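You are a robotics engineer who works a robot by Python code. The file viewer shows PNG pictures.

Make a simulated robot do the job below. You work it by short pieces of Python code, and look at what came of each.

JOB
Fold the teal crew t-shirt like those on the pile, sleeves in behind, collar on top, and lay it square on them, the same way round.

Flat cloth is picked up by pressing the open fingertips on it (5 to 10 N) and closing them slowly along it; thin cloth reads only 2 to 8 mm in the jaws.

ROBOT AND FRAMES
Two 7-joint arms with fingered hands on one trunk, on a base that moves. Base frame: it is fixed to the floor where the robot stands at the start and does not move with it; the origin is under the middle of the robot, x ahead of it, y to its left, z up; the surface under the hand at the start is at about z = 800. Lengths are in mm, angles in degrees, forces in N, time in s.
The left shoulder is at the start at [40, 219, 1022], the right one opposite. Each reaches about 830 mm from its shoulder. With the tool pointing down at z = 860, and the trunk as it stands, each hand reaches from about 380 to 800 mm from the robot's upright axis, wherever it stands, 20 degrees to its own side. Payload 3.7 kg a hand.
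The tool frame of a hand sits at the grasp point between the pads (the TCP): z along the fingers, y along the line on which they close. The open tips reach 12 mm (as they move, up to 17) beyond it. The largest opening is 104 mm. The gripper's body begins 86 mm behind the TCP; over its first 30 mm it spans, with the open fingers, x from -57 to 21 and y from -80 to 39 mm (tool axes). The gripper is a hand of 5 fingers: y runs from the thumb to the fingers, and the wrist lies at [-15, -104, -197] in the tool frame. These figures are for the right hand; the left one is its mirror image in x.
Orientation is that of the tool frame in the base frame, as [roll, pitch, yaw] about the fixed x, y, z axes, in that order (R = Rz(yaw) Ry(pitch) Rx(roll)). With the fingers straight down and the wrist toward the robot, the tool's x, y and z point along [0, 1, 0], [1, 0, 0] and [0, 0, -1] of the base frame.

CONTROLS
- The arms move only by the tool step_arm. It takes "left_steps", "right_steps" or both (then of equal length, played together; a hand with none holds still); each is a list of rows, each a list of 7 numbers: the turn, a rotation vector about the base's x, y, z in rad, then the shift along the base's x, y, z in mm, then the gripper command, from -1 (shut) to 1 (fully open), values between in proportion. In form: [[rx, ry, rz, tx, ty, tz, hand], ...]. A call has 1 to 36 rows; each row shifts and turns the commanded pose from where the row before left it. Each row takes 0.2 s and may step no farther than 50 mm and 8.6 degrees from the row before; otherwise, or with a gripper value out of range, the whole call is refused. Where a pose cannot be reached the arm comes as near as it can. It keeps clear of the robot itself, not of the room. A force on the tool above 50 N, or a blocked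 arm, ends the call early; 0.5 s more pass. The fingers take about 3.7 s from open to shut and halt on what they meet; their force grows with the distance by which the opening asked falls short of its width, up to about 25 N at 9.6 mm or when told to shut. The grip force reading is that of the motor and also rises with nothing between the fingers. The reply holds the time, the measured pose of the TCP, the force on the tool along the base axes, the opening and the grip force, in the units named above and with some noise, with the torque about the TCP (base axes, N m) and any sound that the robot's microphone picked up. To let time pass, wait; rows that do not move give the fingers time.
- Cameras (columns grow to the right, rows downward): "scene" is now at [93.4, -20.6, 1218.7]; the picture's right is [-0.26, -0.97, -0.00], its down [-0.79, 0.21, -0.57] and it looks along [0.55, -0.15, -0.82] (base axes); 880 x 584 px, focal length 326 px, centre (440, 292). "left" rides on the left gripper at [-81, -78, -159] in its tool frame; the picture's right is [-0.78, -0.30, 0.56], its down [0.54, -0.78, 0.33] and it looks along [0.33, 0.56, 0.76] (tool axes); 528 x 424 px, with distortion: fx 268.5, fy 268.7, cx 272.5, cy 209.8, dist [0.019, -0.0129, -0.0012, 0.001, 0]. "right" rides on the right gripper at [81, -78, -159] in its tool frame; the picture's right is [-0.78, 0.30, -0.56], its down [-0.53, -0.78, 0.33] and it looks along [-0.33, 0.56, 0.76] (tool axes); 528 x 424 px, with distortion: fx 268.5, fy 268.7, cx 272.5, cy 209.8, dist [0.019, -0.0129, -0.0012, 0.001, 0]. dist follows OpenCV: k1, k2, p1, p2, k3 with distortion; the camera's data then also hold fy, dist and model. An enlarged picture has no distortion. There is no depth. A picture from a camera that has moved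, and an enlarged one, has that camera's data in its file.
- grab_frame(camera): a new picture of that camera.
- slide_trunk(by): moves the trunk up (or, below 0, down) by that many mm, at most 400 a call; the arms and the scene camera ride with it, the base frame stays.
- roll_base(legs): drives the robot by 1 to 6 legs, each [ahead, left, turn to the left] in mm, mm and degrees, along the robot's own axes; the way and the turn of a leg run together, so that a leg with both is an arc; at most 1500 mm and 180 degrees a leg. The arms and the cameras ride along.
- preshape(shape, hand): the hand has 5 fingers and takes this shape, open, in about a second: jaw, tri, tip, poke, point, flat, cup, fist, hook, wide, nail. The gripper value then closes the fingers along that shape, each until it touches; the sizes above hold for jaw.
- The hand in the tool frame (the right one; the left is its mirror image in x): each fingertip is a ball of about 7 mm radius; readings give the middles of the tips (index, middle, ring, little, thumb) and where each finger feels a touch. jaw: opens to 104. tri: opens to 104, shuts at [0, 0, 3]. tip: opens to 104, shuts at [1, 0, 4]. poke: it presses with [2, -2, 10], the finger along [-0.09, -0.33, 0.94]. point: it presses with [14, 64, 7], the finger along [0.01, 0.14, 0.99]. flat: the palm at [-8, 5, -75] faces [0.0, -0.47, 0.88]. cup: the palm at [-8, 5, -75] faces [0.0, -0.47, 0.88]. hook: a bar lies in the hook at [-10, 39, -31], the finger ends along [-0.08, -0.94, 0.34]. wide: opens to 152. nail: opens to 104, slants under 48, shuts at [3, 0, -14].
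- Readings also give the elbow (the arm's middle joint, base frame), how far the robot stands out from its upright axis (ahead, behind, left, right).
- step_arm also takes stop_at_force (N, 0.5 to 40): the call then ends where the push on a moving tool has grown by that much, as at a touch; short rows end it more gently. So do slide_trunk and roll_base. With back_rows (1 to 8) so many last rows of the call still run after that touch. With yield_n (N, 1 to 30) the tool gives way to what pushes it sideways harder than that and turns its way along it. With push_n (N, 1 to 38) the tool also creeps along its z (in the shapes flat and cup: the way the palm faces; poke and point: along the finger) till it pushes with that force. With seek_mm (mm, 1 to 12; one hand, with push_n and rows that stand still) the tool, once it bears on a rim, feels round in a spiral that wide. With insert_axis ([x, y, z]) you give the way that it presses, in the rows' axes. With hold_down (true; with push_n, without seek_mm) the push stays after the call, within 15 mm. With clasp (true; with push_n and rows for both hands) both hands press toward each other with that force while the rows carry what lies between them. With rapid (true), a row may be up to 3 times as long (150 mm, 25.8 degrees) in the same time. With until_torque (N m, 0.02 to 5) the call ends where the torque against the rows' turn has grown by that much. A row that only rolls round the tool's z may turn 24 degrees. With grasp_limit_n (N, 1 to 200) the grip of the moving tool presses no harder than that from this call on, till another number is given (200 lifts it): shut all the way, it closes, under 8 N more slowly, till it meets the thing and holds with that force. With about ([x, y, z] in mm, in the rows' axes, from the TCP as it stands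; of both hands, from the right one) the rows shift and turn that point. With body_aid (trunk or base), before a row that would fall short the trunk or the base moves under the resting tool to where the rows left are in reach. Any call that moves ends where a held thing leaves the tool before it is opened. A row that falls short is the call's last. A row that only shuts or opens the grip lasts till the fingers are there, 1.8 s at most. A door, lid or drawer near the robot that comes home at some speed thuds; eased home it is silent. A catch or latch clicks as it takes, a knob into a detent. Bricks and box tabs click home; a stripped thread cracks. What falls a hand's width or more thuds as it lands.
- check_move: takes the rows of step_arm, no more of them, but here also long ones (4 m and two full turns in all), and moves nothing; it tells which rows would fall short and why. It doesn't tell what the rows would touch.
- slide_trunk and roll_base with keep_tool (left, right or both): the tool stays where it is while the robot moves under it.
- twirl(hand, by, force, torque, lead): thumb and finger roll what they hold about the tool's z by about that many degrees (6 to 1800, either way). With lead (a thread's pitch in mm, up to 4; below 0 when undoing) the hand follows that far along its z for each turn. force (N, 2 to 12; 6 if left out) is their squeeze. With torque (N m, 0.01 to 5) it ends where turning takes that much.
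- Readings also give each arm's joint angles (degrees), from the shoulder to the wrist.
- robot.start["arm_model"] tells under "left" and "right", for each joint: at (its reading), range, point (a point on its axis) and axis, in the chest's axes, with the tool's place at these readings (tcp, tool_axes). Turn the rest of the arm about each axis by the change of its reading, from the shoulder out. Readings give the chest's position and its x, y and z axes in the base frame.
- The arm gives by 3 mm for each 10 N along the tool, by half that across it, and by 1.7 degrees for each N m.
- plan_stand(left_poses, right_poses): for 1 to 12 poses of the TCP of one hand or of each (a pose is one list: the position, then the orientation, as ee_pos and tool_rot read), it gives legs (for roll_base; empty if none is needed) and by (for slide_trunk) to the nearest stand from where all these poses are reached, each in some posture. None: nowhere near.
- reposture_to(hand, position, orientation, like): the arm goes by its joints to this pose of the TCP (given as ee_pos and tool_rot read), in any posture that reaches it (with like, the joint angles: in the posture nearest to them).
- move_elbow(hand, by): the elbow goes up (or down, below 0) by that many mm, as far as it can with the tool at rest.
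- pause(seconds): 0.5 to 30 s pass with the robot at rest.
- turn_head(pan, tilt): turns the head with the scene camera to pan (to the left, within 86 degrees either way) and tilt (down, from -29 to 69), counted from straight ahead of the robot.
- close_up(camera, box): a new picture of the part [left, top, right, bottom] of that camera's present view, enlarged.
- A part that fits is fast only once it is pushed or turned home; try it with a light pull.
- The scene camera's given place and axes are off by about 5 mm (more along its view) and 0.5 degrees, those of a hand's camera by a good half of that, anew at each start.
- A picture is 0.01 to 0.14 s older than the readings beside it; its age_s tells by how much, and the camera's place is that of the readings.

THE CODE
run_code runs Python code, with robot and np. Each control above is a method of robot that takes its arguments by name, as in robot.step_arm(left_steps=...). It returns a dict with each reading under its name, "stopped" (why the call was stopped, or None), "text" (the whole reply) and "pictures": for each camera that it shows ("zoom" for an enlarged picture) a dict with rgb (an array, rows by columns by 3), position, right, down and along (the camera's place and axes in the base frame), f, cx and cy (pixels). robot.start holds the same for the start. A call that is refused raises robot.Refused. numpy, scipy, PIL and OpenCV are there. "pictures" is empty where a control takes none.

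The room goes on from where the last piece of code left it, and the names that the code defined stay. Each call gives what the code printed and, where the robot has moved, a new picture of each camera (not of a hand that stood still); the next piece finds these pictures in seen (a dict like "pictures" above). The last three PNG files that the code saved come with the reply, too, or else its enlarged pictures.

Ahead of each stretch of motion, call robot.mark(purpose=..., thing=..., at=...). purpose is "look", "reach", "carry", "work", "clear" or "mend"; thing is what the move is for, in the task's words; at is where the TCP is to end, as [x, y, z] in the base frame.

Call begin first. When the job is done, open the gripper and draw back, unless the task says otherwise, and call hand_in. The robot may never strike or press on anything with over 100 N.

Request:
begin()

```text
The code runs in /workdir/runs/start0.
clock: 0.0
left_ee_pos: [524.2, 59.6, 1088.0]
left_tool_rot: [-179.7, 0.0, 90.0]
left_wrist_force: [0.0, 0.0, 0.0]
left_moment: [0.0, 0.0, 0.0]
left_width: 103.7
left_grasp_force: 0.0
left_shape: jaw
left_fingertips: [[-5.8, 57.6, 3.1], [11.0, 58.9, 3.7], [28.5, 60.1, -0.3], [42.6, 56.8, -18.9], [0.1, -59.5, 2.1]]
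left_joint angles: [118.0, 21.7, -79.6, 82.8, 81.0, -96.0, 59.9]
left_elbow: [305.0, 318.1, 1167.0]
right_ee_pos: [437.0, -296.2, 1093.1]
right_tool_rot: [-180.0, 0.1, 89.7]
right_wrist_force: [0.0, 0.0, 0.0]
right_moment: [0.0, 0.0, 0.0]
right_width: 103.7
right_grasp_force: 0.0
right_shape: jaw
right_fingertips: [[6.0, 57.8, 2.8], [-10.8, 58.9, 3.5], [-28.7, 59.0, 0.6], [-42.8, 57.2, -18.6], [-0.1, -59.0, 1.3]]
right_joint angles: [125.5, 61.9, -80.5, 104.2, -88.9, 98.2, -137.5]
right_elbow: [174.1, -490.1, 1120.9]
trunk travel left (down, up): [-259.0, 213.0]
robot x, y, heading: [-1.4, -1.4, -0.1]
stands out: [600.0, 420.0, 390.0, 560.0]
chest position: [1.2, -1.2, 1021.1]
chest axes: [[1.0, 0.0, -0.0014], [0.0, 1.0, 0.0012], [0.0014, -0.0012, 1.0]]
head pan, tilt: [-15.0, 55.0]
at 0 s; pictures: scene, right, left
```

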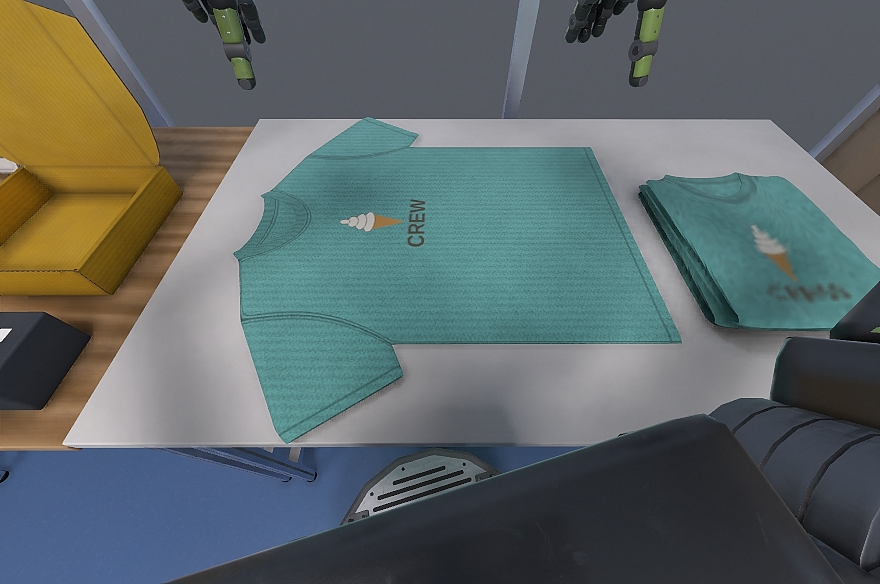

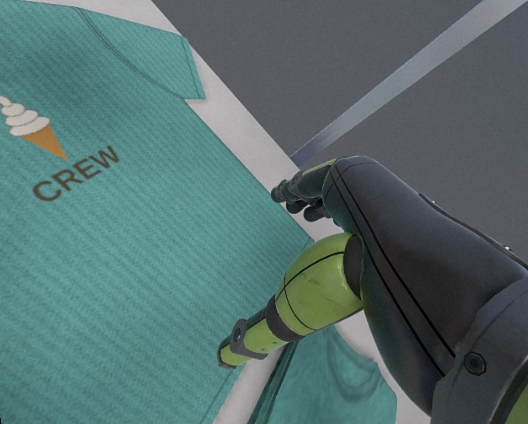

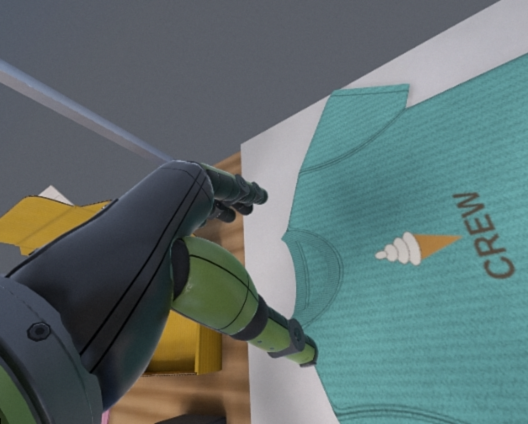

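```python
import numpy as np, cv2
from PIL import Image
print(robot.start.keys())
for k,v in robot.start['pictures'].items():
    print(k,{a:(b if a!='rgb' else b.shape) for a,b in v.items()})
print(robot.start['arm_model'])
z=robot.close_up(camera='scene',box=[620,140,880,350])
print(z['text'])
Image.fromarray(z['pictures']['zoom']['rgb']).save('pile.png')
z2=robot.close_up(camera='scene',box=[210,100,470,300])
Image.fromarray(z2['pictures']['zoom']['rgb']).save('c1.png')
z3=robot.close_up(camera='scene',box=[210,270,470,470])
Image.fromarray(z3['pictures']['zoom']['rgb']).save('c2.png')
```

```text
dict_keys(['stopped', 'text', 'clock', 'left_ee_pos', 'left_tool_rot', 'left_wrist_force', 'left_moment', 'left_width', 'left_grasp_force', 'left_shape', 'left_fingertips', 'left_joint angles', 'left_elbow', 'right_ee_pos', 'right_tool_rot', 'right_wrist_force', 'right_moment', 'right_width', 'right_grasp_force', 'right_shape', 'right_fingertips', 'right_joint angles', 'right_elbow', 'trunk travel left (down, up)', 'robot x, y, heading', 'stands out', 'chest position', 'chest axes', 'head pan, tilt', 'pictures', 'arm_model'])
scene {'position': array([  93.4,  -20.6, 1218.7]), 'right': array([-2.590e-01, -9.659e-01, -8.000e-04]), 'down': array([-0.7917,  0.2128, -0.5727]), 'along': array([ 0.5533, -0.1477, -0.8198]), 'f': 326.1, 'cx': 440.0, 'cy': 292.0, 'age_s': 0.04, 'rgb': (584, 880, 3)}
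right {'position': array([ 359.5, -214.8, 1252.3]), 'right': array([ 0.2902, -0.7775,  0.5579]), 'down': array([-0.7805, -0.5297, -0.3321]), 'along': array([ 0.5537, -0.339 , -0.7606]), 'f': 268.5, 'cx': 272.5, 'cy': 209.8, 'fy': 268.7, 'dist': array([ 0.019 , -0.0129, -0.0012,  0.001 ,  0.    ]), 'model': 'radial', 'age_s': 0.021, 'rgb': (424, 528, 3)}
left {'position': array([ 447. ,  -21.8, 1247.9]), 'right': array([-0.3004, -0.7754, -0.5553]), 'down': array([-0.7777,  0.5363, -0.328 ]), 'along': array([ 0.5521,  0.3334, -0.7643]), 'f': 268.5, 'cx': 272.5, 'cy': 209.8, 'fy': 268.7, 'dist': array([ 0.019 , -0.0129, -0.0012,  0.001 ,  0.    ]), 'model': 'radial', 'age_s': 0.039, 'rgb': (424, 528, 3)}
{'left': {'at': [118.04, 21.69, -79.55, 82.81, 81.0, -96.03, 59.93], 'range': [[-66.0, 170.0], [-23.0, 147.0], [-147.0, 147.0], [2.0, 144.0], [-164.0, 164.0], [-115.0, 115.0], [-172.0, 172.0]], 'point': [[38.6, 151.8, 0.5], [38.6, 220.4, 0.4], [116.5, 255.6, 42.0], [303.2, 319.5, 145.8], [350.3, 248.5, 189.7], [417.2, 77.3, 266.2], [450.2, 77.2, 222.2]], 'axis': [[0.0, -1.0, 0.0012], [-0.4714, 0.001, 0.8819], [-0.8195, -0.37, -0.4376], [0.5226, -0.1695, -0.8355], [-0.3358, 0.8599, -0.3844], [-0.6923, -0.502, -0.5184], [-0.5999, 0.0012, 0.8]], 'slides': [False, False, False, False, False, False, False], 'tcp': [521.2, 62.0, 68.8], 'tool_axes': [[-0.0001, 1.0, -0.0016], [1.0, 0.0001, -0.0024], [-0.0024, -0.0016, -1.0]]}, 'right': {'at': [125.53, 61.88, -80.5, 104.21, -88.95, 98.22, -137.49], 'range': [[-66.0, 170.0], [-23.0, 147.0], [-147.0, 147.0], [2.0, 144.0], [-164.0, 164.0], [-115.0, 115.0], [-172.0, 172.0]], 'point': [[38.6, -149.4, 0.8], [38.6, -217.9, 0.9], [75.0, -301.8, 27.1], [172.3, -488.3, 101.1], [229.5, -440.5, 161.4], [328.7, -307.5, 271.5], [361.9, -307.8, 227.7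]], 'axis': [[0.0, -1.0, 0.0012], [0.5822, -0.001, -0.813], [0.3832, -0.8816, 0.2755], [-0.6926, -0.077, 0.7172], [0.4983, 0.6678, 0.5529], [-0.5342, 0.7388, -0.4109], [0.6046, -0.0059, -0.7965]], 'slides': [False, False, False, False, False, False, False], 'tcp': [433.9, -293.7, 74.5], 'tool_axes': [[0.0054, 1.0, -0.0033], [1.0, -0.0054, 0.0035], [0.0035, -0.0033, -1.0]]}}
2.78 times; it has an f, cx and cy of its own
at 0 s; pictures: pile.png, c1.png, c2.png
```

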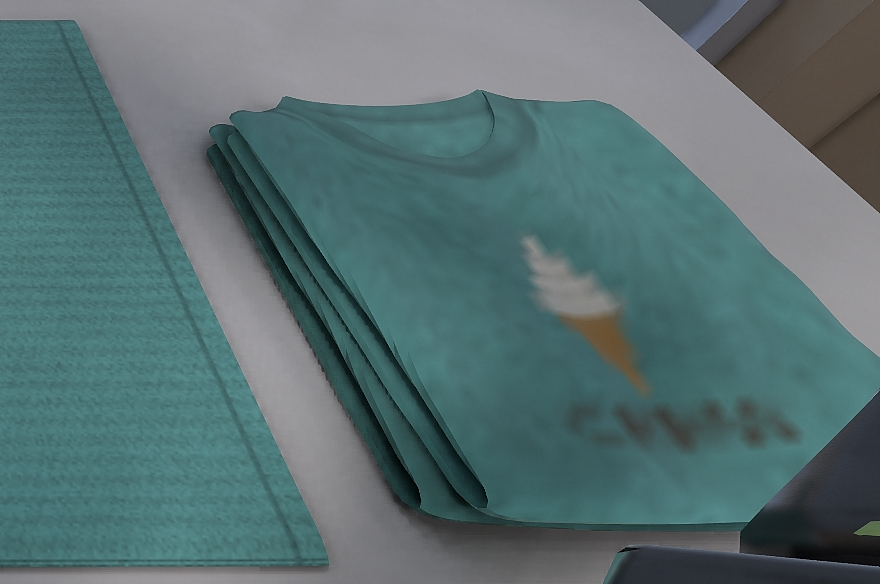

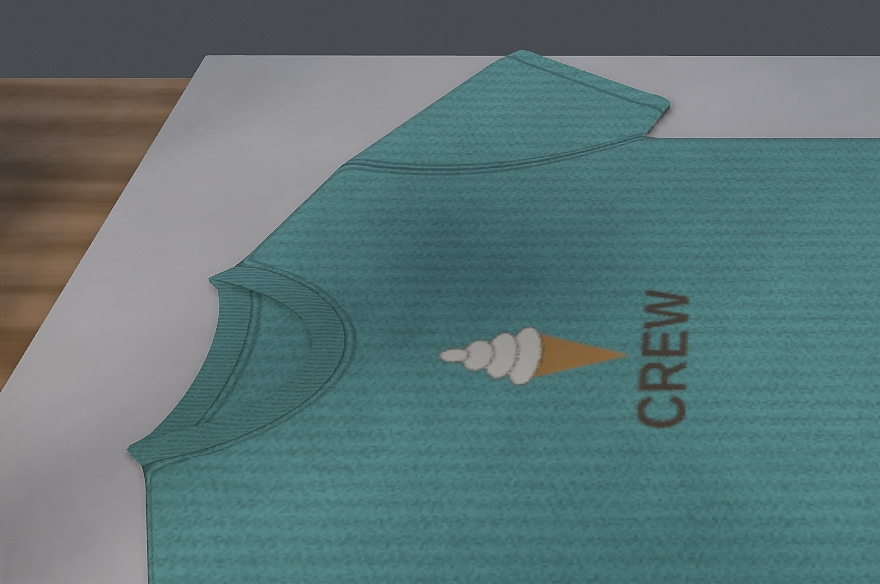

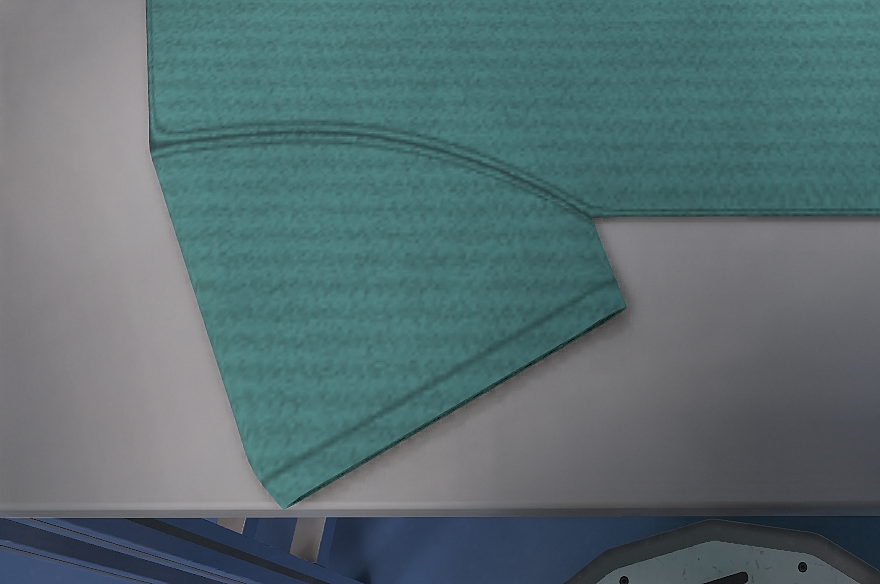

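```python
def ray(cam,u,v):
    if 'dist' in cam and cam.get('dist') is not None and np.any(cam['dist']):
        K=np.array([[cam['f'],0,cam['cx']],[0,cam.get('fy',cam['f']),cam['cy']],[0,0,1]])
        p=cv2.undistortPoints(np.array([[[u,v]]],float),K,np.array(cam['dist']))[0,0]
    else:
        p=((u-cam['cx'])/cam['f'],(v-cam['cy'])/cam.get('fy',cam['f']))
    d=np.array(cam['along'])+p[0]*np.array(cam['right'])+p[1]*np.array(cam['down'])
    return np.array(cam['position']),d/np.linalg.norm(d)
def onz(cam,u,v,z=800):
    o,d=ray(cam,u,v); return o+d*(z-o[2])/d[2]
def proj(cam,P):
    P=np.asarray(P,float); Q=P-np.array(cam['position'])
    x=Q@np.array(cam['right']);y=Q@np.array(cam['down']);w=Q@np.array(cam['along'])
    w=np.where(w<1,np.nan,w)
    x=x/w;y=y/w
    if 'dist' in cam and cam.get('dist') is not None:
        k1,k2,p1,p2,k3=cam['dist'];r2=x*x+y*y
        f=1+k1*r2+k2*r2*r2+k3*r2**3
        f=np.where(r2>2.5,np.nan,f)
        x,y=x*f+2*p1*x*y+p2*(r2+2*x*x),y*f+p1*(r2+2*y*y)+2*p2*x*y
    return np.stack([cam['cx']+cam['f']*x,cam['cy']+cam.get('fy',cam['f'])*y],-1)
def tri(obs):
    A=np.zeros((3,3));b=np.zeros(3)
    for cam,u,v in obs:
        o,d=ray(cam,u,v);M=np.eye(3)-np.outer(d,d);A+=M;b+=M@o
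    P=np.linalg.solve(A,b)
    return P,[np.round(proj(c,P)-[u,v],1) for c,u,v in obs]
S0=robot.start['pictures']['scene'];R0=robot.start['pictures']['right'];L0=robot.start['pictures']['left']
print('cone tip',tri([(S0,403,221),(R0,67,160),(L0,461,237)]))
print('far sleeve lower',tri([(S0,418,134),(R0,188,38),(L0,410,85)]))
print('far armpit',tri([(S0,411,147),(R0,186,99),(L0,406,109)]))
print('far sleeve lower',tri([(S0,418,134),(R0,206,98),(L0,410,85)]))
pts={'tblFL':(259,119),'tblFR':(770,120),'tblNL':(63,444),'tblN':(560,445),'hemF':(591,148),'hemN':(682,343),'pitF':(411,147),'pitN':(392,344),'slvF_top':(367,117),'slvF_low':(418,134),'slvN_top':(286,443),'slvN_low':(403,376),'shF':(309,156),'shN':(241,321),'colF':(262,195),'colN':(234,254),'cone':(403,221)}
for k,(u,v) in pts.items(): print(k,np.round(onz(S0,u,v,800)))
```

```text
cone tip (array([547.7215783 , -75.09884826, 802.18464118]), [array([ 1.9, -1. ]), array([-0.7,  1.3]), array([-3.6,  0.7])])
far sleeve lower (array([ 731.73039632, -130.50087637,  911.28119354]), [array([ -8.9, -27.1]), array([-6.7, 34.4]), array([-4.5,  3.4])])
far armpit (array([ 795.37647637, -142.25409283,  794.43968245]), [array([ 1.3, -1.4]), array([-1.9,  2.5]), array([-3. , -0.7])])
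far sleeve lower (array([ 828.42551117, -170.30662782,  802.79162799]), [array([ 2.8, -1.1]), array([-2.1,  1.2]), array([-3.6,  0.2])])
tblFL [1001.  203.  800.]
tblFR [  666. -1020.   800.]
tblNL [280. 391. 800.]
tblN [ 127. -176.  800.]
hemF [ 671. -529.  800.]
hemN [ 203. -403.  800.]
pitF [ 781. -137.  800.]
pitN [307.  -8. 800.]
slvF_top [940. -58. 800.]
slvF_low [ 830. -164.  800.]
slvN_top [213. 137. 800.]
slvN_low [257. -13. 800.]
shF [806.  89. 800.]
shN [402. 201. 800.]
colF [693. 183. 800.]
colN [544. 223. 800.]
cone [548. -71. 800.]
at 0 s; pictures: none, as the robot has not moved
```

```python
TH=np.radians(-15.2)
EU=np.array([np.cos(TH),np.sin(TH),0]);EV=np.array([-np.sin(TH),np.cos(TH),0]);EZ=np.array([0,0,1.])
def T2B(u,v,z): return u*EU+v*EV+z*EZ
def B2T(P): P=np.asarray(P,float); return np.array([P@EU,P@EV,P[2]])
for k,(u,v) in pts.items(): print(k,np.round(B2T(onz(S0,u,v,800))))
def topview(cams,z=800,ur=(100,1000),vr=(-900,550),s=0.8,name='top.png',grid=100,marks=()):
    us=np.arange(ur[1],ur[0],-1/s);vs=np.arange(vr[1],vr[0],-1/s)
    U,V=np.meshgrid(us,vs,indexing='ij')
    P=U[...,None]*EU+V[...,None]*EV+z*EZ
    out=np.zeros(U.shape+(3,),np.uint8)
    if isinstance(cams,dict): cams=[cams]
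    for cam in cams:
        q=proj(cam,P);q=np.nan_to_num(q,nan=-10).astype(np.float32)
        im=cv2.remap(cam['rgb'],q[...,0],q[...,1],cv2.INTER_CUBIC)
        h,w=cam['rgb'].shape[:2]
        ok=(q[...,0]>=0)&(q[...,0]<=w-1)&(q[...,1]>=0)&(q[...,1]<=h-1)
        out[ok]=im[ok]
    out=np.ascontiguousarray(out)
    if grid:
        ov=out.copy()
        for u in range(int(np.ceil(ur[0]/grid))*grid,ur[1]+1,grid):
            r=int(round((ur[1]-u)*s));cv2.line(ov,(0,r),(out.shape[1],r),(255,255,0),1);cv2.putText(out,str(u),(2,r-2),0,0.4,(255,255,0),1);cv2.putText(ov,str(u),(2,r-2),0,0.4,(255,255,0),1)
        for v in range(int(np.ceil(vr[0]/grid))*grid,vr[1]+1,grid):
            c=int(round((vr[1]-v)*s));cv2.line(ov,(c,0),(c,out.shape[0]),(255,255,0),1);cv2.putText(out,str(v),(c+2,12),0,0.4,(255,255,0),1);cv2.putText(ov,str(v),(c+2,12),0,0.4,(255,255,0),1)
        out=cv2.addWeighted(out,0.7,ov,0.3,0)
    for m in marks:
        cv2.circle(out,(int((vr[1]-m[1])*s),int((ur[1]-m[0])*s)),3,(255,0,0),-1)
    if name: Image.fromarray(out).save(name)
    return out
_=topview([S0,z['pictures']['zoom']])
_=topview([S0,z['pictures']['zoom']],z=845,ur=(200,750),vr=(-800,-250),s=1.5,name='ptop.png',grid=50)
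zz=robot.close_up(camera='right',box=[220,290,420,424]);Image.fromarray(zz['pictures']['zoom']['rgb']).save('r1.png')
```

```text
tblFL [912. 458. 800.]
tblFR [ 910. -810.  800.]
tblNL [168. 451. 800.]
tblN [ 168. -136.  800.]
hemF [ 787. -335.  800.]
hemN [ 301. -336.  800.]
pitF [790.  73. 800.]
pitN [298.  73. 800.]
slvF_top [923. 191. 800.]
slvF_low [844.  59. 800.]
slvN_top [169. 187. 800.]
slvN_low [252.  55. 800.]
shF [754. 297. 800.]
shN [335. 299. 800.]
colF [621. 359. 800.]
colN [466. 358. 800.]
cone [548.  75. 800.]
at 0 s; pictures: top.png, ptop.png, r1.png
```

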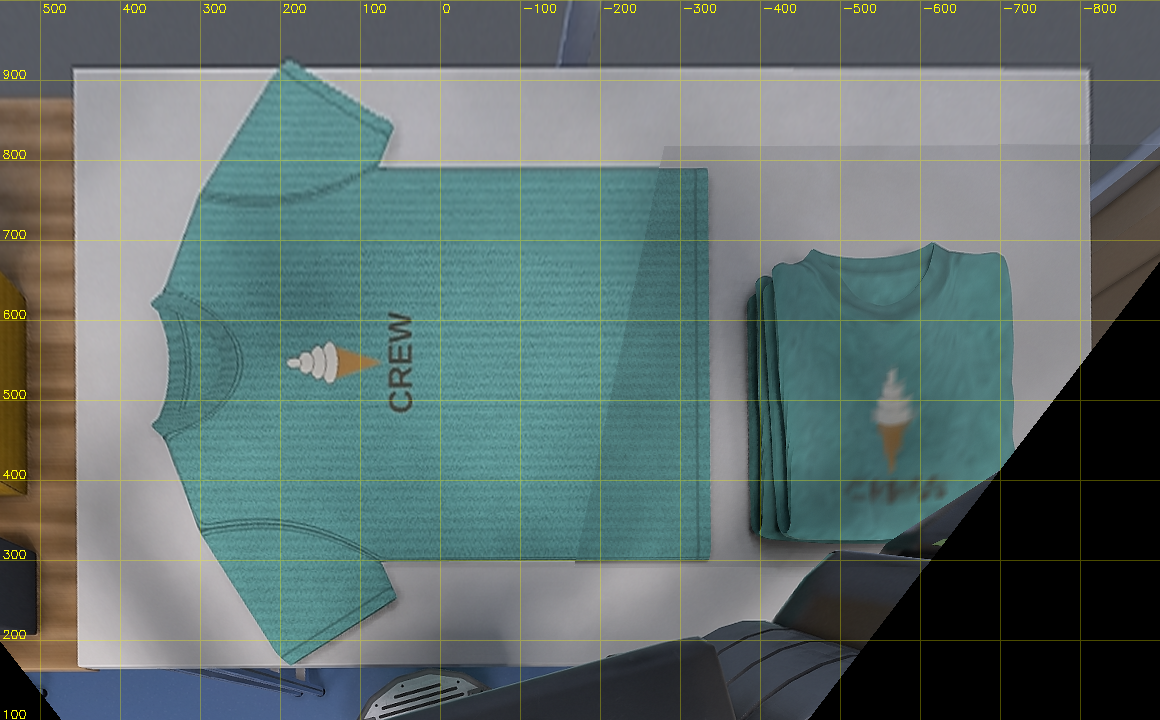

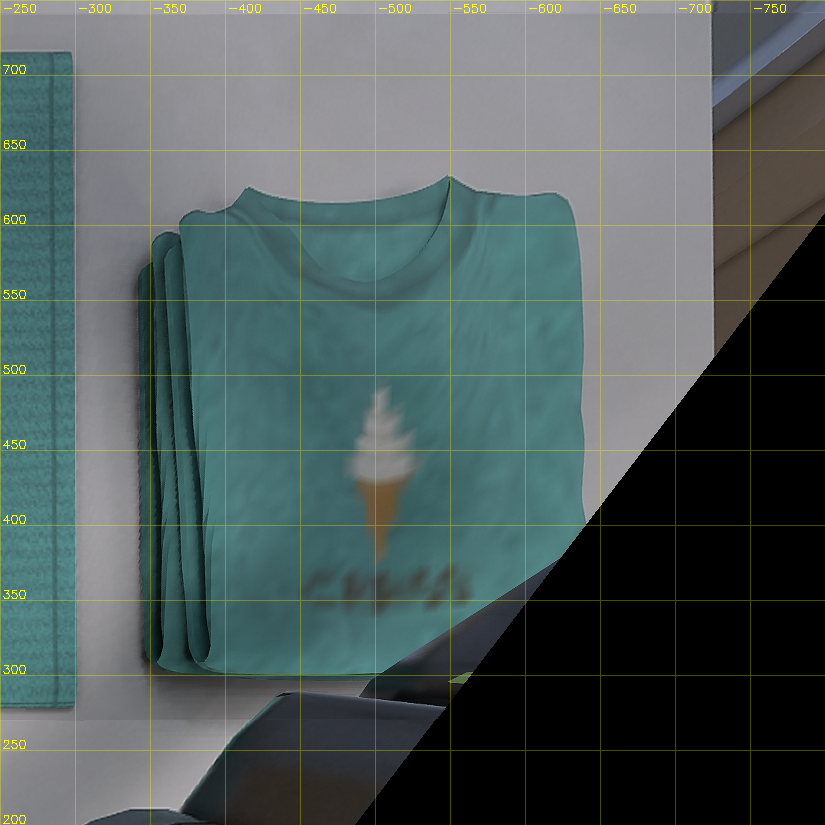

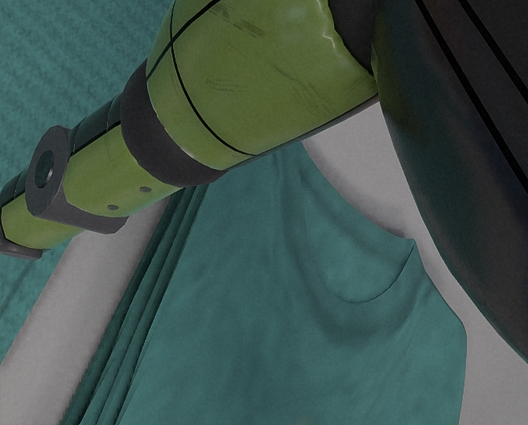

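```python
import time, os, shutil, sys
print(os.cpu_count(), sys.version)
za=robot.close_up(camera='scene',box=[625,160,745,240])['pictures']['zoom'];Image.fromarray(za['rgb']).save('pa.png')
zb=robot.close_up(camera='scene',box=[670,260,790,340])['pictures']['zoom'];Image.fromarray(zb['rgb']).save('pb.png')
Z1=z['pictures']['zoom'];ZR=zz['pictures']['zoom']
for nm,a,b in [('collar right tip',(481,90),(413,239)),('neck front low',(445,158),(358,302))]:
    P,e=tri([(Z1,*a),(ZR,*b)]);print(nm,B2T(P).round(),e)
for zt in (830,840,850,860):
    print(zt,[B2T(onz(Z1,*p,zt)).round()[:2] for p in [(286,97),(481,90),(527,237),(650,396),(232,115),(487,505),(610,103),(879,358)]])
print([B2T(onz(Z1,*p,803)).round()[:2] for p in [(207,155),(405,505)]])
```

```text
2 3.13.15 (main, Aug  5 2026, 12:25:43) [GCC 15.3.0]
collar right tip [ 678. -605.  816.] [array([13.4, -3.7]), array([-7.9, -6.8])]
neck front low [ 601. -549.  821.] [array([31. , -8.8]), array([-19.2, -16.9])]
830 [array([ 645., -432.]), array([ 654., -572.]), array([ 507., -524.]), array([ 386., -524.]), array([ 625., -388.]), array([ 319., -402.]), array([ 639., -654.]), array([ 412., -666.])]
840 [array([ 631., -421.]), array([ 639., -557.]), array([ 496., -511.]), array([ 378., -510.]), array([ 612., -377.]), array([ 313., -392.]), array([ 625., -637.]), array([ 404., -649.])]
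850 [array([ 617., -410.]), array([ 625., -543.]), array([ 485., -497.]), array([ 371., -497.]), array([ 598., -367.]), array([ 307., -381.]), array([ 611., -620.]), array([ 396., -631.])]
860 [array([ 603., -399.]), array([ 611., -528.]), array([ 475., -484.]), array([ 363., -483.]), array([ 584., -357.]), array([ 302., -371.]), array([ 597., -603.]), array([ 388., -614.])]
[array([ 617., -381.]), array([ 334., -388.])]
at 0 s; pictures: pa.png, pb.png
```

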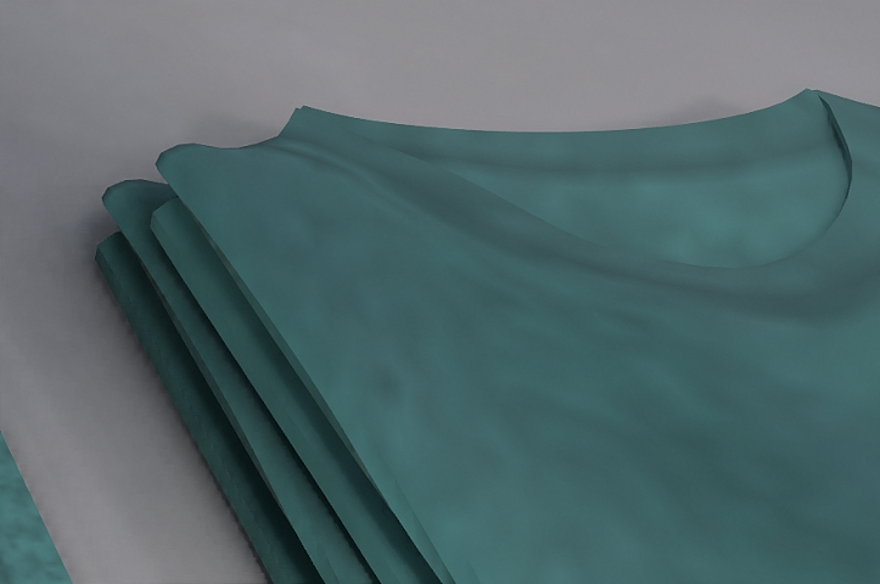

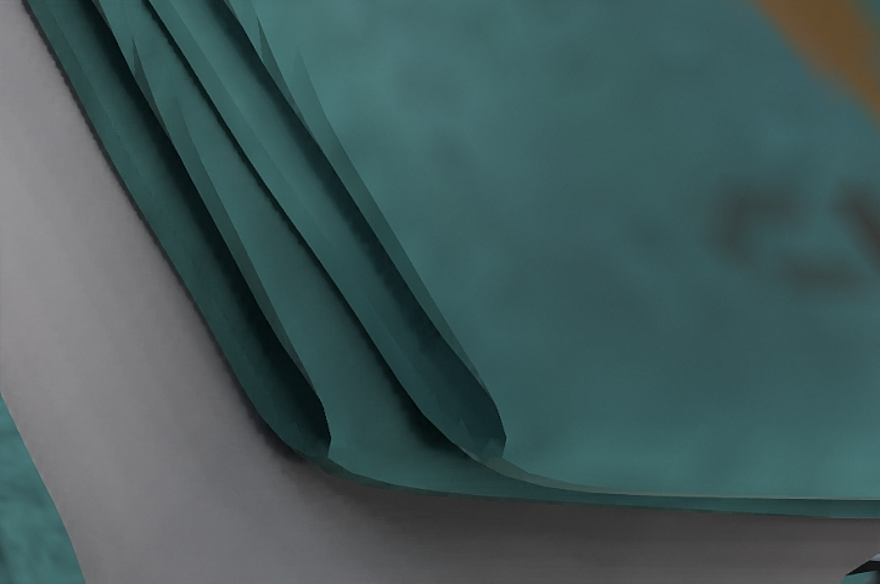

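```python
from scipy.spatial.transform import Rotation as Rot, Slerp
from scipy.optimize import least_squares
AM=robot.start['arm_model']
def rodr(a,t):
    K=np.array([[0,-a[2],a[1]],[a[2],0,-a[0]],[-a[1],a[0],0]]);return np.eye(3)+np.sin(t)*K+(1-np.cos(t))*K@K
def fk(h,q):
    m=AM[h];R=np.eye(3);p=np.zeros(3);js=[]
    for i in range(7):
        a=np.array(m['axis'][i]);a=a/np.linalg.norm(a);c=np.array(m['point'][i])
        js.append(R@c+p)
        Ri=rodr(a,np.radians(q[i]-m['at'][i]));pi=c-Ri@c
        p=R@pi+p;R=R@Ri
    return R@np.array(m['tcp'])+p,R@np.array(m['tool_axes']).T,np.array(js)
def Rz(d): return Rot.from_euler('z',d,degrees=True).as_matrix()
R_DOWN=np.array([[0,1,0],[1,0,0],[0,0,-1.]]).T
def ori(yaw=0,tilt=0,side=0):
    # yaw: heading of tool y in the table frame; tilt>0: fingers point toward that heading
    return Rz(np.degrees(TH)+yaw)@Rot.from_euler('x',side,degrees=True).as_matrix()@Rot.from_euler('y',-tilt,degrees=True).as_matrix()@R_DOWN
def ik(h,P,R,stand,q0=None):
    # stand: (u,v,heading in table frame,chest z)
    Rc=Rz(np.degrees(TH)+stand[2]);pc=T2B(stand[0],stand[1],stand[3])
    Pl=Rc.T@(P-pc);Rl=Rc.T@R
    rg=np.array(AM[h]['range']);q0=np.array(AM[h]['at'] if q0 is None else q0,float)
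    q0=np.clip(q0,rg[:,0]+3.1,rg[:,1]-3.1)
    def f(q):
        p,r,_=fk(h,q)
        return np.r_[p-Pl,300*Rot.from_matrix(r@Rl.T).as_rotvec(),0.03*(q-q0)]
    s=least_squares(f,q0,bounds=(rg[:,0]+3,rg[:,1]-3),max_nfev=60)
    return s.x,np.linalg.norm(s.fun[:3]),np.linalg.norm(s.fun[3:6])/300*57.3,fk(h,s.x)[2]
print(ori(0,30)[:,2], Rot.from_matrix(ori(15.2)).as_euler('xyz',degrees=True))
def test(h,seq,stand,q0=None):
    q=q0
    for (u,v,zz_,yaw,tilt) in seq:
        q,e,ea,js=ik(h,T2B(u,v,zz_),ori(yaw,tilt),stand,q)
        print(h,(u,v,zz_,yaw,tilt),'err %.0f %.0f'%(e,ea),q.round(),'elb',js[3].round())
    return q
for st in [(0,0,15.2,1021),(0,0,0,1021),(0,0,0,1150)]:
    print(st)
    test('left',[(680,300,810,0,0),(720,300,1100,0,30),(780,300,1320,0,50),(780,300,1320,0,70),(500,300,1050,0,45),(330,300,830,0,30),(260,300,830,0,30)],st)
    test('right',[(680,-310,810,0,0),(720,-310,1100,0,30),(780,-310,1320,0,50),(780,-310,1320,0,70),(500,-310,1050,0,45),(330,-310,830,0,30),(260,-310,830,0,30)],st)
```

```text
[ 0.48250825 -0.13109459 -0.8660254 ] [180.   0.  90.]
(0, 0, 15.2, 1021)
left (680, 300, 810, 0, 0) err 0 0 [ 87.   6. -82.  26.  79. -54.   6.] elb [356. 234. -14.]
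left (720, 300, 1100, 0, 30) err 0 0 [106.  11. -78.  36.  73. -46.  13.] elb [340. 264.  91.]
left (780, 300, 1320, 0, 50) err 59 5 [117.  -3. -57.   8.  69. -29.  -5.] elb [314. 188. 155.]
left (780, 300, 1320, 0, 70) err 32 1 [112.  -3. -47.   8.  77.  -9. -25.] elb [327. 188. 130.]
left (500, 300, 1050, 0, 45) err 192 26 [112.   8. -52.   5.  84. -64. -29.] elb [327. 248. 131.]
left (330, 300, 830, 0, 30) err 279 40 [ 72.  30. -38.   5. 113. -81. -75.] elb [311. 369. -69.]
left (260, 300, 830, 0, 30) err 306 43 [ 55.  41. -33.   5. 133. -95. -95.] elb [ 250.  420. -129.]
right (680, -310, 810, 0, 0) err 0 0 [  93.   67.  -97.   79. -108.   54. -146.] elb [ 180. -503.    6.]
right (720, -310, 1100, 0, 30) err 0 0 [ 114.   66.  -86.   80. -118.   58. -148.] elb [ 171. -500.   62.]
right (780, -310, 1320, 0, 50) err 1 0 [ 135.   41. -108.   36.  -94.   38. -169.] elb [ 221. -410.  176.]
right (780, -310, 1320, 0, 70) err 0 0 [ 122.   54.  -89.   59. -142.   25. -134.] elb [ 208. -464.  108.]
right (500, -310, 1050, 0, 45) err 0 0 [ 118.  108.  -87.  140. -135.   59. -126.] elb [ -33. -525.  -36.]
right (330, -310, 830, 0, 30) err 63 8 [  87.  144. -115.  141. -161.    7. -122.] elb [-208. -419.    7.]
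right (260, -310, 830, 0, 30) err 95 13 [  76.  144. -113.  141. -161.    2. -119.] elb [-202. -419.   52.]
(0, 0, 0, 1021)
left (680, 300, 810, 0, 0) err 0 0 [ 88.  39. -88.  61.  72. -55.  27.] elb [296. 406. -10.]
left (720, 300, 1100, 0, 30) err 0 0 [107.  40. -81.  64.  64. -53.  29.] elb [280. 411.  78.]
left (780, 300, 1320, 0, 50) err 18 2 [121.  12. -63.   8.  69. -36.  -8.] elb [302. 268. 171.]
left (780, 300, 1320, 0, 70) err 0 0 [107.  23. -54.  36.  40. -21.  18.] elb [319. 331. 100.]
left (500, 300, 1050, 0, 45) err 0 0 [ 87.  81. -65. 133.  36. -59.  65.] elb [108. 530.   5.]
left (330, 300, 830, 0, 30) err 64 7 [  83.  111. -113.  141.  -13.  -24.   94.] elb [-56. 524.   4.]
left (260, 300, 830, 0, 30) err 79 11 [  95.  140. -129.  141.  -28.    3.   92.] elb [-194.  435.  -33.]
right (680, -310, 810, 0, 0) err 0 0 [  89.   40.  -92.   60. -104.   53. -155.] elb [ 294. -407.   -3.]
right (720, -310, 1100, 0, 30) err 0 0 [ 109.   42.  -84.   63. -113.   51. -152.] elb [ 275. -413.   84.]
right (780, -310, 1320, 0, 50) err 23 3 [ 125.   20. -100.   24.  -90.   32. -169.] elb [ 290. -310.  172.]
right (780, -310, 1320, 0, 70) err 0 0 [ 116.   27.  -87.   34. -126.   13. -145.] elb [ 300. -343.  132.]
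right (500, -310, 1050, 0, 45) err 0 0 [ 111.   84.  -91.  132. -144.   54. -113.] elb [  91. -531.   21.]
right (330, -310, 830, 0, 30) err 57 7 [ 119.  125. -134.  141. -147.   27. -141.] elb [-103. -487.  -93.]
right (260, -310, 830, 0, 30) err 72 10 [  88.  137. -124.  141. -127.   -4. -167.] elb [-184. -444.   -1.]
(0, 0, 0, 1150)
left (680, 300, 810, 0, 0) err 0 0 [ 76.  35. -92.  53.  69. -41.  28.] elb [301. 386. -67.]
left (720, 300, 1100, 0, 30) err 0 0 [ 92.  47. -81.  76.  49. -44.  43.] elb [270. 438.  13.]
left (780, 300, 1320, 0, 50) err 0 0 [107.  32. -76.  48.  54. -34.  28.] elb [304. 371.  87.]
left (780, 300, 1320, 0, 70) err 0 0 [ 85.  33. -47.  61.  11. -23.  45.] elb [314. 379.  -8.]
left (500, 300, 1050, 0, 45) err 0 0 [ 57.  83. -64. 136.   2. -52.  86.] elb [ 91. 533. -23.]
left (330, 300, 830, 0, 30) err 0 0 [ 28.  88. -91. 140. -47. -63. 116.] elb [ 54. 536. -30.]
left (260, 300, 830, 0, 30) err 12 1 [ 16.  90. -98. 141. -66. -71. 126.] elb [ 41. 538. -18.]
right (680, -310, 810, 0, 0) err 0 0 [  77.   36.  -94.   52. -107.   39. -154.] elb [ 300. -387.  -62.]
right (720, -310, 1100, 0, 30) err 0 0 [  93.   48.  -83.   75. -129.   43. -138.] elb [ 266. -440.   18.]
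right (780, -310, 1320, 0, 50) err 0 0 [ 108.   33.  -78.   47. -122.   32. -155.] elb [ 301. -373.   90.]
right (780, -310, 1320, 0, 70) err 0 0 [  80.   28.  -30.   60. -161.   24. -158.] elb [ 323. -356.  -32.]
right (500, -310, 1050, 0, 45) err 0 0 [   9.   40.    8.  135. -158.   60. -154.] elb [  95. -425. -233.]
right (330, -310, 830, 0, 30) err 1 0 [ -45.   22.   19.  139. -161.   31. -169.] elb [-151. -345. -220.]
right (260, -310, 830, 0, 30) err 9 1 [ -63.   20.   22.  141. -161.   14. -169.] elb [-215. -336. -150.]
at 0 s; pictures: none, as the robot has not moved
```

```python
for p in [(287,482),(312,480),(165,450),(440,449),(345,515),(495,472)]:
    print(p,[B2T(onz(S0,*p,h)).round()[:2] for h in (0,200,300)])
for st in [(0,-5,0,1160),(0,-5,0,1190)]:
    print(st)
    test('left',[(680,300,810,0,0),(720,300,1100,0,30),(830,300,1330,0,65),(700,300,1200,0,55),(500,300,1000,0,40),(400,300,900,0,30),(300,300,825,0,30),(400,250,900,0,10),(750,130,810,0,0),(550,130,1000,0,10),(360,130,830,0,20)],st)
print(shutil.which('gcc'),shutil.which('cc'))
zz2=robot.close_up(camera='scene',box=[140,420,540,584])['pictures']['zoom'];Image.fromarray(zz2['rgb']).save('floor.png')
```

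```text
(287, 482) [array([194., 502.]), array([178., 420.]), array([170., 379.])]
(312, 480) [array([200., 422.]), array([183., 354.]), array([174., 319.])]
(165, 450) [array([287., 943.]), array([256., 789.]), array([240., 712.])]
(440, 449) [array([294.,   6.]), array([261.,   6.]), array([245.,   6.])]
(345, 515) [array([107., 299.]), array([105., 250.]), array([104., 226.])]
(495, 472) [array([ 225., -175.]), array([ 204., -145.]), array([ 193., -131.])]
(0, -5, 0, 1160)
left (680, 300, 810, 0, 0) err 0 0 [ 75.  35. -91.  51.  70. -40.  27.] elb [301. 385. -72.]
left (720, 300, 1100, 0, 30) err 0 0 [ 91.  47. -80.  76.  48. -44.  43.] elb [268. 440.   6.]
left (830, 300, 1330, 0, 65) err 0 0 [102.  24. -75.  31.  37. -10.  39.] elb [329. 332.  65.]
left (700, 300, 1200, 0, 55) err 0 0 [ 82.  54. -66.  91.  16. -38.  63.] elb [240. 466. -21.]
left (500, 300, 1000, 0, 40) err 0 0 [ 61.  82. -77. 132.  -4. -50.  91.] elb [ 96. 532. -26.]
left (400, 300, 900, 0, 30) err 0 0 [ 49.  89. -89. 141. -21. -53. 103.] elb [ 58. 537. -16.]
left (300, 300, 825, 0, 30) err 0 0 [  33.   88. -104.  140.  -55.  -66.  121.] elb [ 51. 537. -28.]
left (400, 250, 900, 0, 10) err 0 0 [ 66.  77. -86. 141.  25. -66.  79.] elb [124. 524. -37.]
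left (750, 130, 810, 0, 0) err 14 1 [ 74.  -3. -64.   8.  52. -40.  16.] elb [344. 186. -79.]
left (550, 130, 1000, 0, 10) err 0 0 [ 67.  36. -58. 110.  36. -90.  58.] elb [289. 393. -93.]
left (360, 130, 830, 0, 20) err 0 0 [ 33.  48. -82. 140. -18. -90.  84.] elb [ 166.  442. -189.]
(0, -5, 0, 1190)
left (680, 300, 810, 0, 0) err 0 0 [ 72.  32. -91.  47.  71. -36.  25.] elb [303. 373. -88.]
left (720, 300, 1100, 0, 30) err 0 0 [ 86.  48. -78.  77.  44. -42.  45.] elb [267. 441. -12.]
left (830, 300, 1330, 0, 65) err 0 0 [ 95.  26. -64.  37.  23. -11.  44.] elb [330. 343.  35.]
left (700, 300, 1200, 0, 55) err 0 0 [ 73.  53. -58.  92.  11. -38.  62.] elb [238. 463. -50.]
left (500, 300, 1000, 0, 40) err 0 0 [ 48.  80. -70. 130. -11. -50.  94.] elb [ 98. 530. -43.]
left (400, 300, 900, 0, 30) err 0 0 [ 36.  86. -80. 137. -27. -54. 106.] elb [ 67. 535. -33.]
left (300, 300, 825, 0, 30) err 0 0 [ 20.  84. -94. 134. -58. -67. 123.] elb [ 56. 533. -52.]
left (400, 250, 900, 0, 10) err 0 0 [ 53.  75. -79. 138.  18. -65.  79.] elb [122. 521. -59.]
left (750, 130, 810, 0, 0) err 21 2 [ 71.  -3. -59.   8.  45. -37.  16.] elb [340. 186. -94.]
left (550, 130, 1000, 0, 10) err 0 0 [ 58.  34. -53. 110.  29. -90.  54.] elb [ 278.  382. -132.]
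left (360, 130, 830, 0, 20) err 0 0 [ 23.  47. -75. 135. -23. -84.  82.] elb [ 133.  437. -212.]
None None
at 0 s; pictures: floor.png
```

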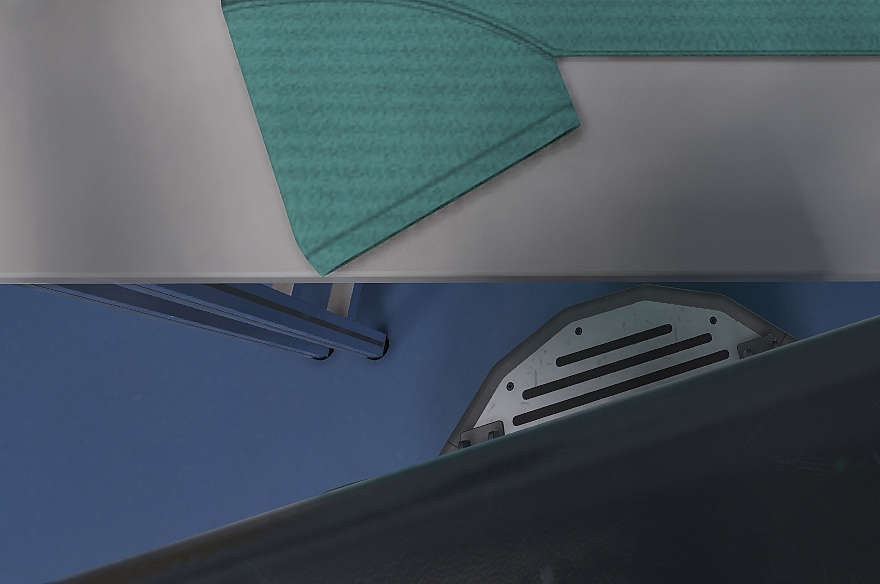

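```python
def show(r,keys=('ee_pos','wrist_force','width','grasp_force','joint angles')):
    print('stopped:',r.get('stopped'),'clock',r.get('clock'))
    for h in ('left','right'):
        if h+'_ee_pos' in r:
            R=Rot.from_euler('xyz',r[h+'_tool_rot'],degrees=True).as_matrix()
            Rt=Rz(-np.degrees(TH))@R
            print(h,'T',B2T(r[h+'_ee_pos']).round(1),'y',Rt[:,1].round(2),'z',Rt[:,2].round(2),'F',B2T(r[h+'_wrist_force']).round(1),'w',r[h+'_width'],'g',r[h+'_grasp_force'],'q',np.round(r[h+'_joint angles']))
    if 'robot x, y, heading' in r:
        b=r['robot x, y, heading'];print('base',B2T([b[0],b[1],0]).round(1)[:2],round(b[2]-np.degrees(TH),1),'chest z',r['chest position'][2],'out',r['stands out'])
robot.mark(purpose='reach',thing='teal crew t-shirt',at=list(T2B(679,297,812)))
r=robot.roll_base(legs=[[0,0,-15.1]]);show(r)
r=robot.slide_trunk(by=135);show(r)
r=robot.turn_head(pan=0,tilt=58);show(r)
LAST=r
print(r['text'])
```

```text
stopped: None clock 1.4
left T [ 524.2   61.8 1087.8] y [ 1.    0.   -0.01] z [-0.01  0.   -1.  ] F [0.2 0.4 0.3] w 103.7 g 0.1 q [118.  22. -80.  83.  81. -96.  60.]
right T [ 437.9 -294.3 1093.4] y [ 1. -0. -0.] z [-0.  0. -1.] F [ 0.1  0.1 -0.1] w 103.7 g 0.1 q [ 126.   62.  -80.  104.  -89.   98. -138.]
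base [-0.5  3.5] 0.1 chest z 1021.1 out [600.0, 420.0, 390.0, 560.0]
stopped: None clock 3.7
left T [ 524.3   61.3 1222.6] y [ 1.    0.   -0.01] z [-0.01  0.   -1.  ] F [0.2 0.1 0.3] w 103.7 g 0.1 q [118.  22. -80.  83.  81. -96.  60.]
right T [ 438.3 -294.9 1226.9] y [ 1. -0. -0.] z [-0.  0. -1.] F [-0.4 -0.1  0. ] w 103.7 g 0.0 q [ 126.   62.  -81.  104.  -89.   98. -137.]
base [-0.5  3.5] 0.2 chest z 1155.5 out [600.0, 350.0, 390.0, 560.0]
stopped: None clock 4.9
left T [ 524.6   61.2 1222.7] y [ 1.    0.   -0.01] z [-0.01  0.   -1.  ] F [ 0.2  0.1 -0.2] w 103.7 g 0.1 q [118.  22. -80.  83.  81. -96.  60.]
right T [ 438.2 -294.5 1227.8] y [ 1. -0. -0.] z [-0.  0. -1.] F [0.1 0.  0. ] w 103.7 g 0.0 q [ 126.   62.  -81.  104.  -89.   98. -137.]
base [-0.6  3.5] 0.2 chest z 1155.6 out [600.0, 350.0, 390.0, 560.0]
clock: 4.9
left_ee_pos: [522.3, -78.5, 1222.7]
left_tool_rot: [-179.6, -0.1, 75.0]
left_wrist_force: [0.2, 0.0, -0.2]
left_moment: [-0.01, 0.01, -0.01]
left_width: 103.7
left_grasp_force: 0.1
left_shape: jaw
left_fingertips: [[-5.8, 57.6, 3.1], [11.0, 58.9, 3.7], [28.5, 60.1, -0.3], [42.6, 56.8, -18.9], [0.1, -59.5, 2.1]]
left_joint angles: [118.1, 21.8, -79.6, 82.8, 81.1, -96.1, 59.8]
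left_elbow: [376.8, 229.0, 1301.9]
right_ee_pos: [345.7, -399.1, 1227.8]
right_tool_rot: [-180.0, 0.0, 74.7]
right_wrist_force: [0.1, 0.0, 0.0]
right_moment: [0.0, 0.01, 0.01]
right_width: 103.7
right_grasp_force: 0.0
right_shape: jaw
right_fingertips: [[6.0, 57.8, 2.8], [-10.8, 58.9, 3.5], [-28.7, 59.0, 0.6], [-42.8, 57.2, -18.6], [-0.1, -59.0, 1.3]]
right_joint angles: [125.7, 61.8, -80.6, 104.3, -88.8, 98.2, -137.3]
right_elbow: [41.0, -518.0, 1255.9]
trunk travel left (down, up): [-394.0, 78.0]
robot x, y, heading: [0.3, 3.5, -15.0]
stands out: [600.0, 350.0, 390.0, 560.0]
chest position: [2.0, -2.0, 1155.6]
chest axes: [[0.9657, -0.2595, -0.002], [0.2595, 0.9658, 0.0012], [0.0016, -0.0017, 1.0]]
head pan, tilt: [0.0, 57.9]
at 5 s; pictures: scene, right, left
```

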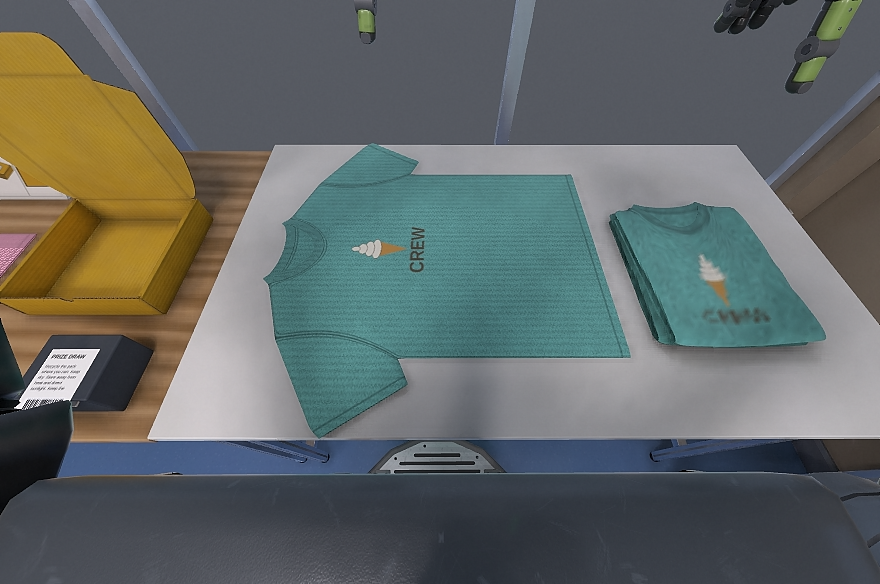

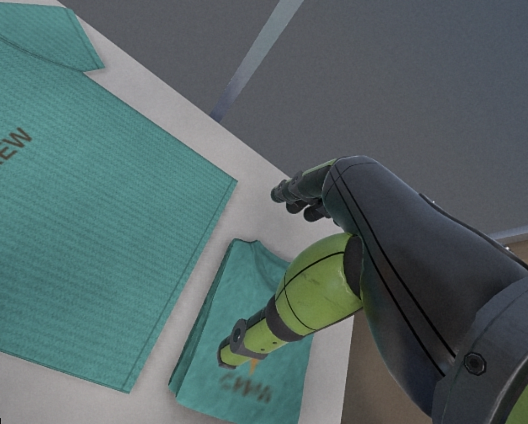

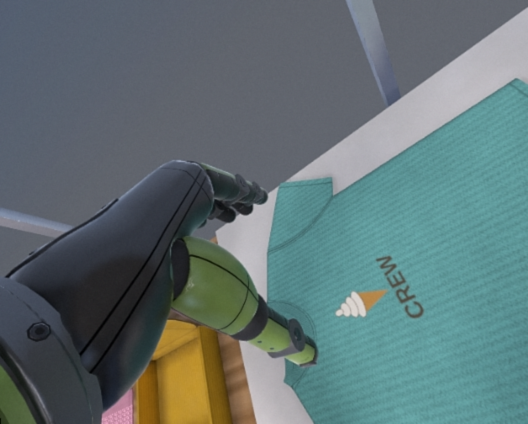

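```python
S1,R1,L1=seen['scene'],seen['right'],seen['left']
def hray(cam,u,v):
    o,d=ray(cam,u,v);return B2T(o)[:2],B2T(d)[:2]/np.linalg.norm(d[:2])
A=np.zeros((2,2));b=np.zeros(2)
for cam,p in [(S1,(524,2)),(S1,(502,143)),(R1,(288,2)),(R1,(217,116)),(L1,(357,2)),(L1,(393,101))]:
    o,d=hray(cam,*p);M=np.eye(2)-np.outer(d,d);A+=M;b+=M@o
print('wall strip at',np.linalg.solve(A,b))
Zp=robot.close_up(camera='scene',box=[595,185,850,355])['pictures']['zoom'];Image.fromarray(Zp['rgb']).save('pile.png')
Zs=robot.close_up(camera='scene',box=[200,130,680,450])['pictures']['zoom']
_=topview([S1,Zs,Zp],name='top.png')
a=topview([R1],name=None,s=0.5);b_=topview([L1],name=None,s=0.5)
Image.fromarray(np.vstack([a,b_])).save('hands.png')
print('hemF',B2T(tri([(S1,570.5,175),(R1,237,180),(L1,517,78)])[0]),'hemN',B2T(tri([(S1,630,357.5),(R1,129,393)])[0]))
print('pile cone tip',tri([(S1,727,305),(R1,253,373)]))
```

```text
wall strip at [1056.311535   -199.76706198]
hemF [ 798.77587413 -342.08065101  797.66821729] hemN [ 301.6717877  -341.94336524  793.68559026]
pile cone tip (array([ 240.59338374, -637.98114437,  810.70399473]), [array([5. , 1.2]), array([-2. , -3.2])])
at 5 s; pictures: pile.png, top.png, hands.png
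```

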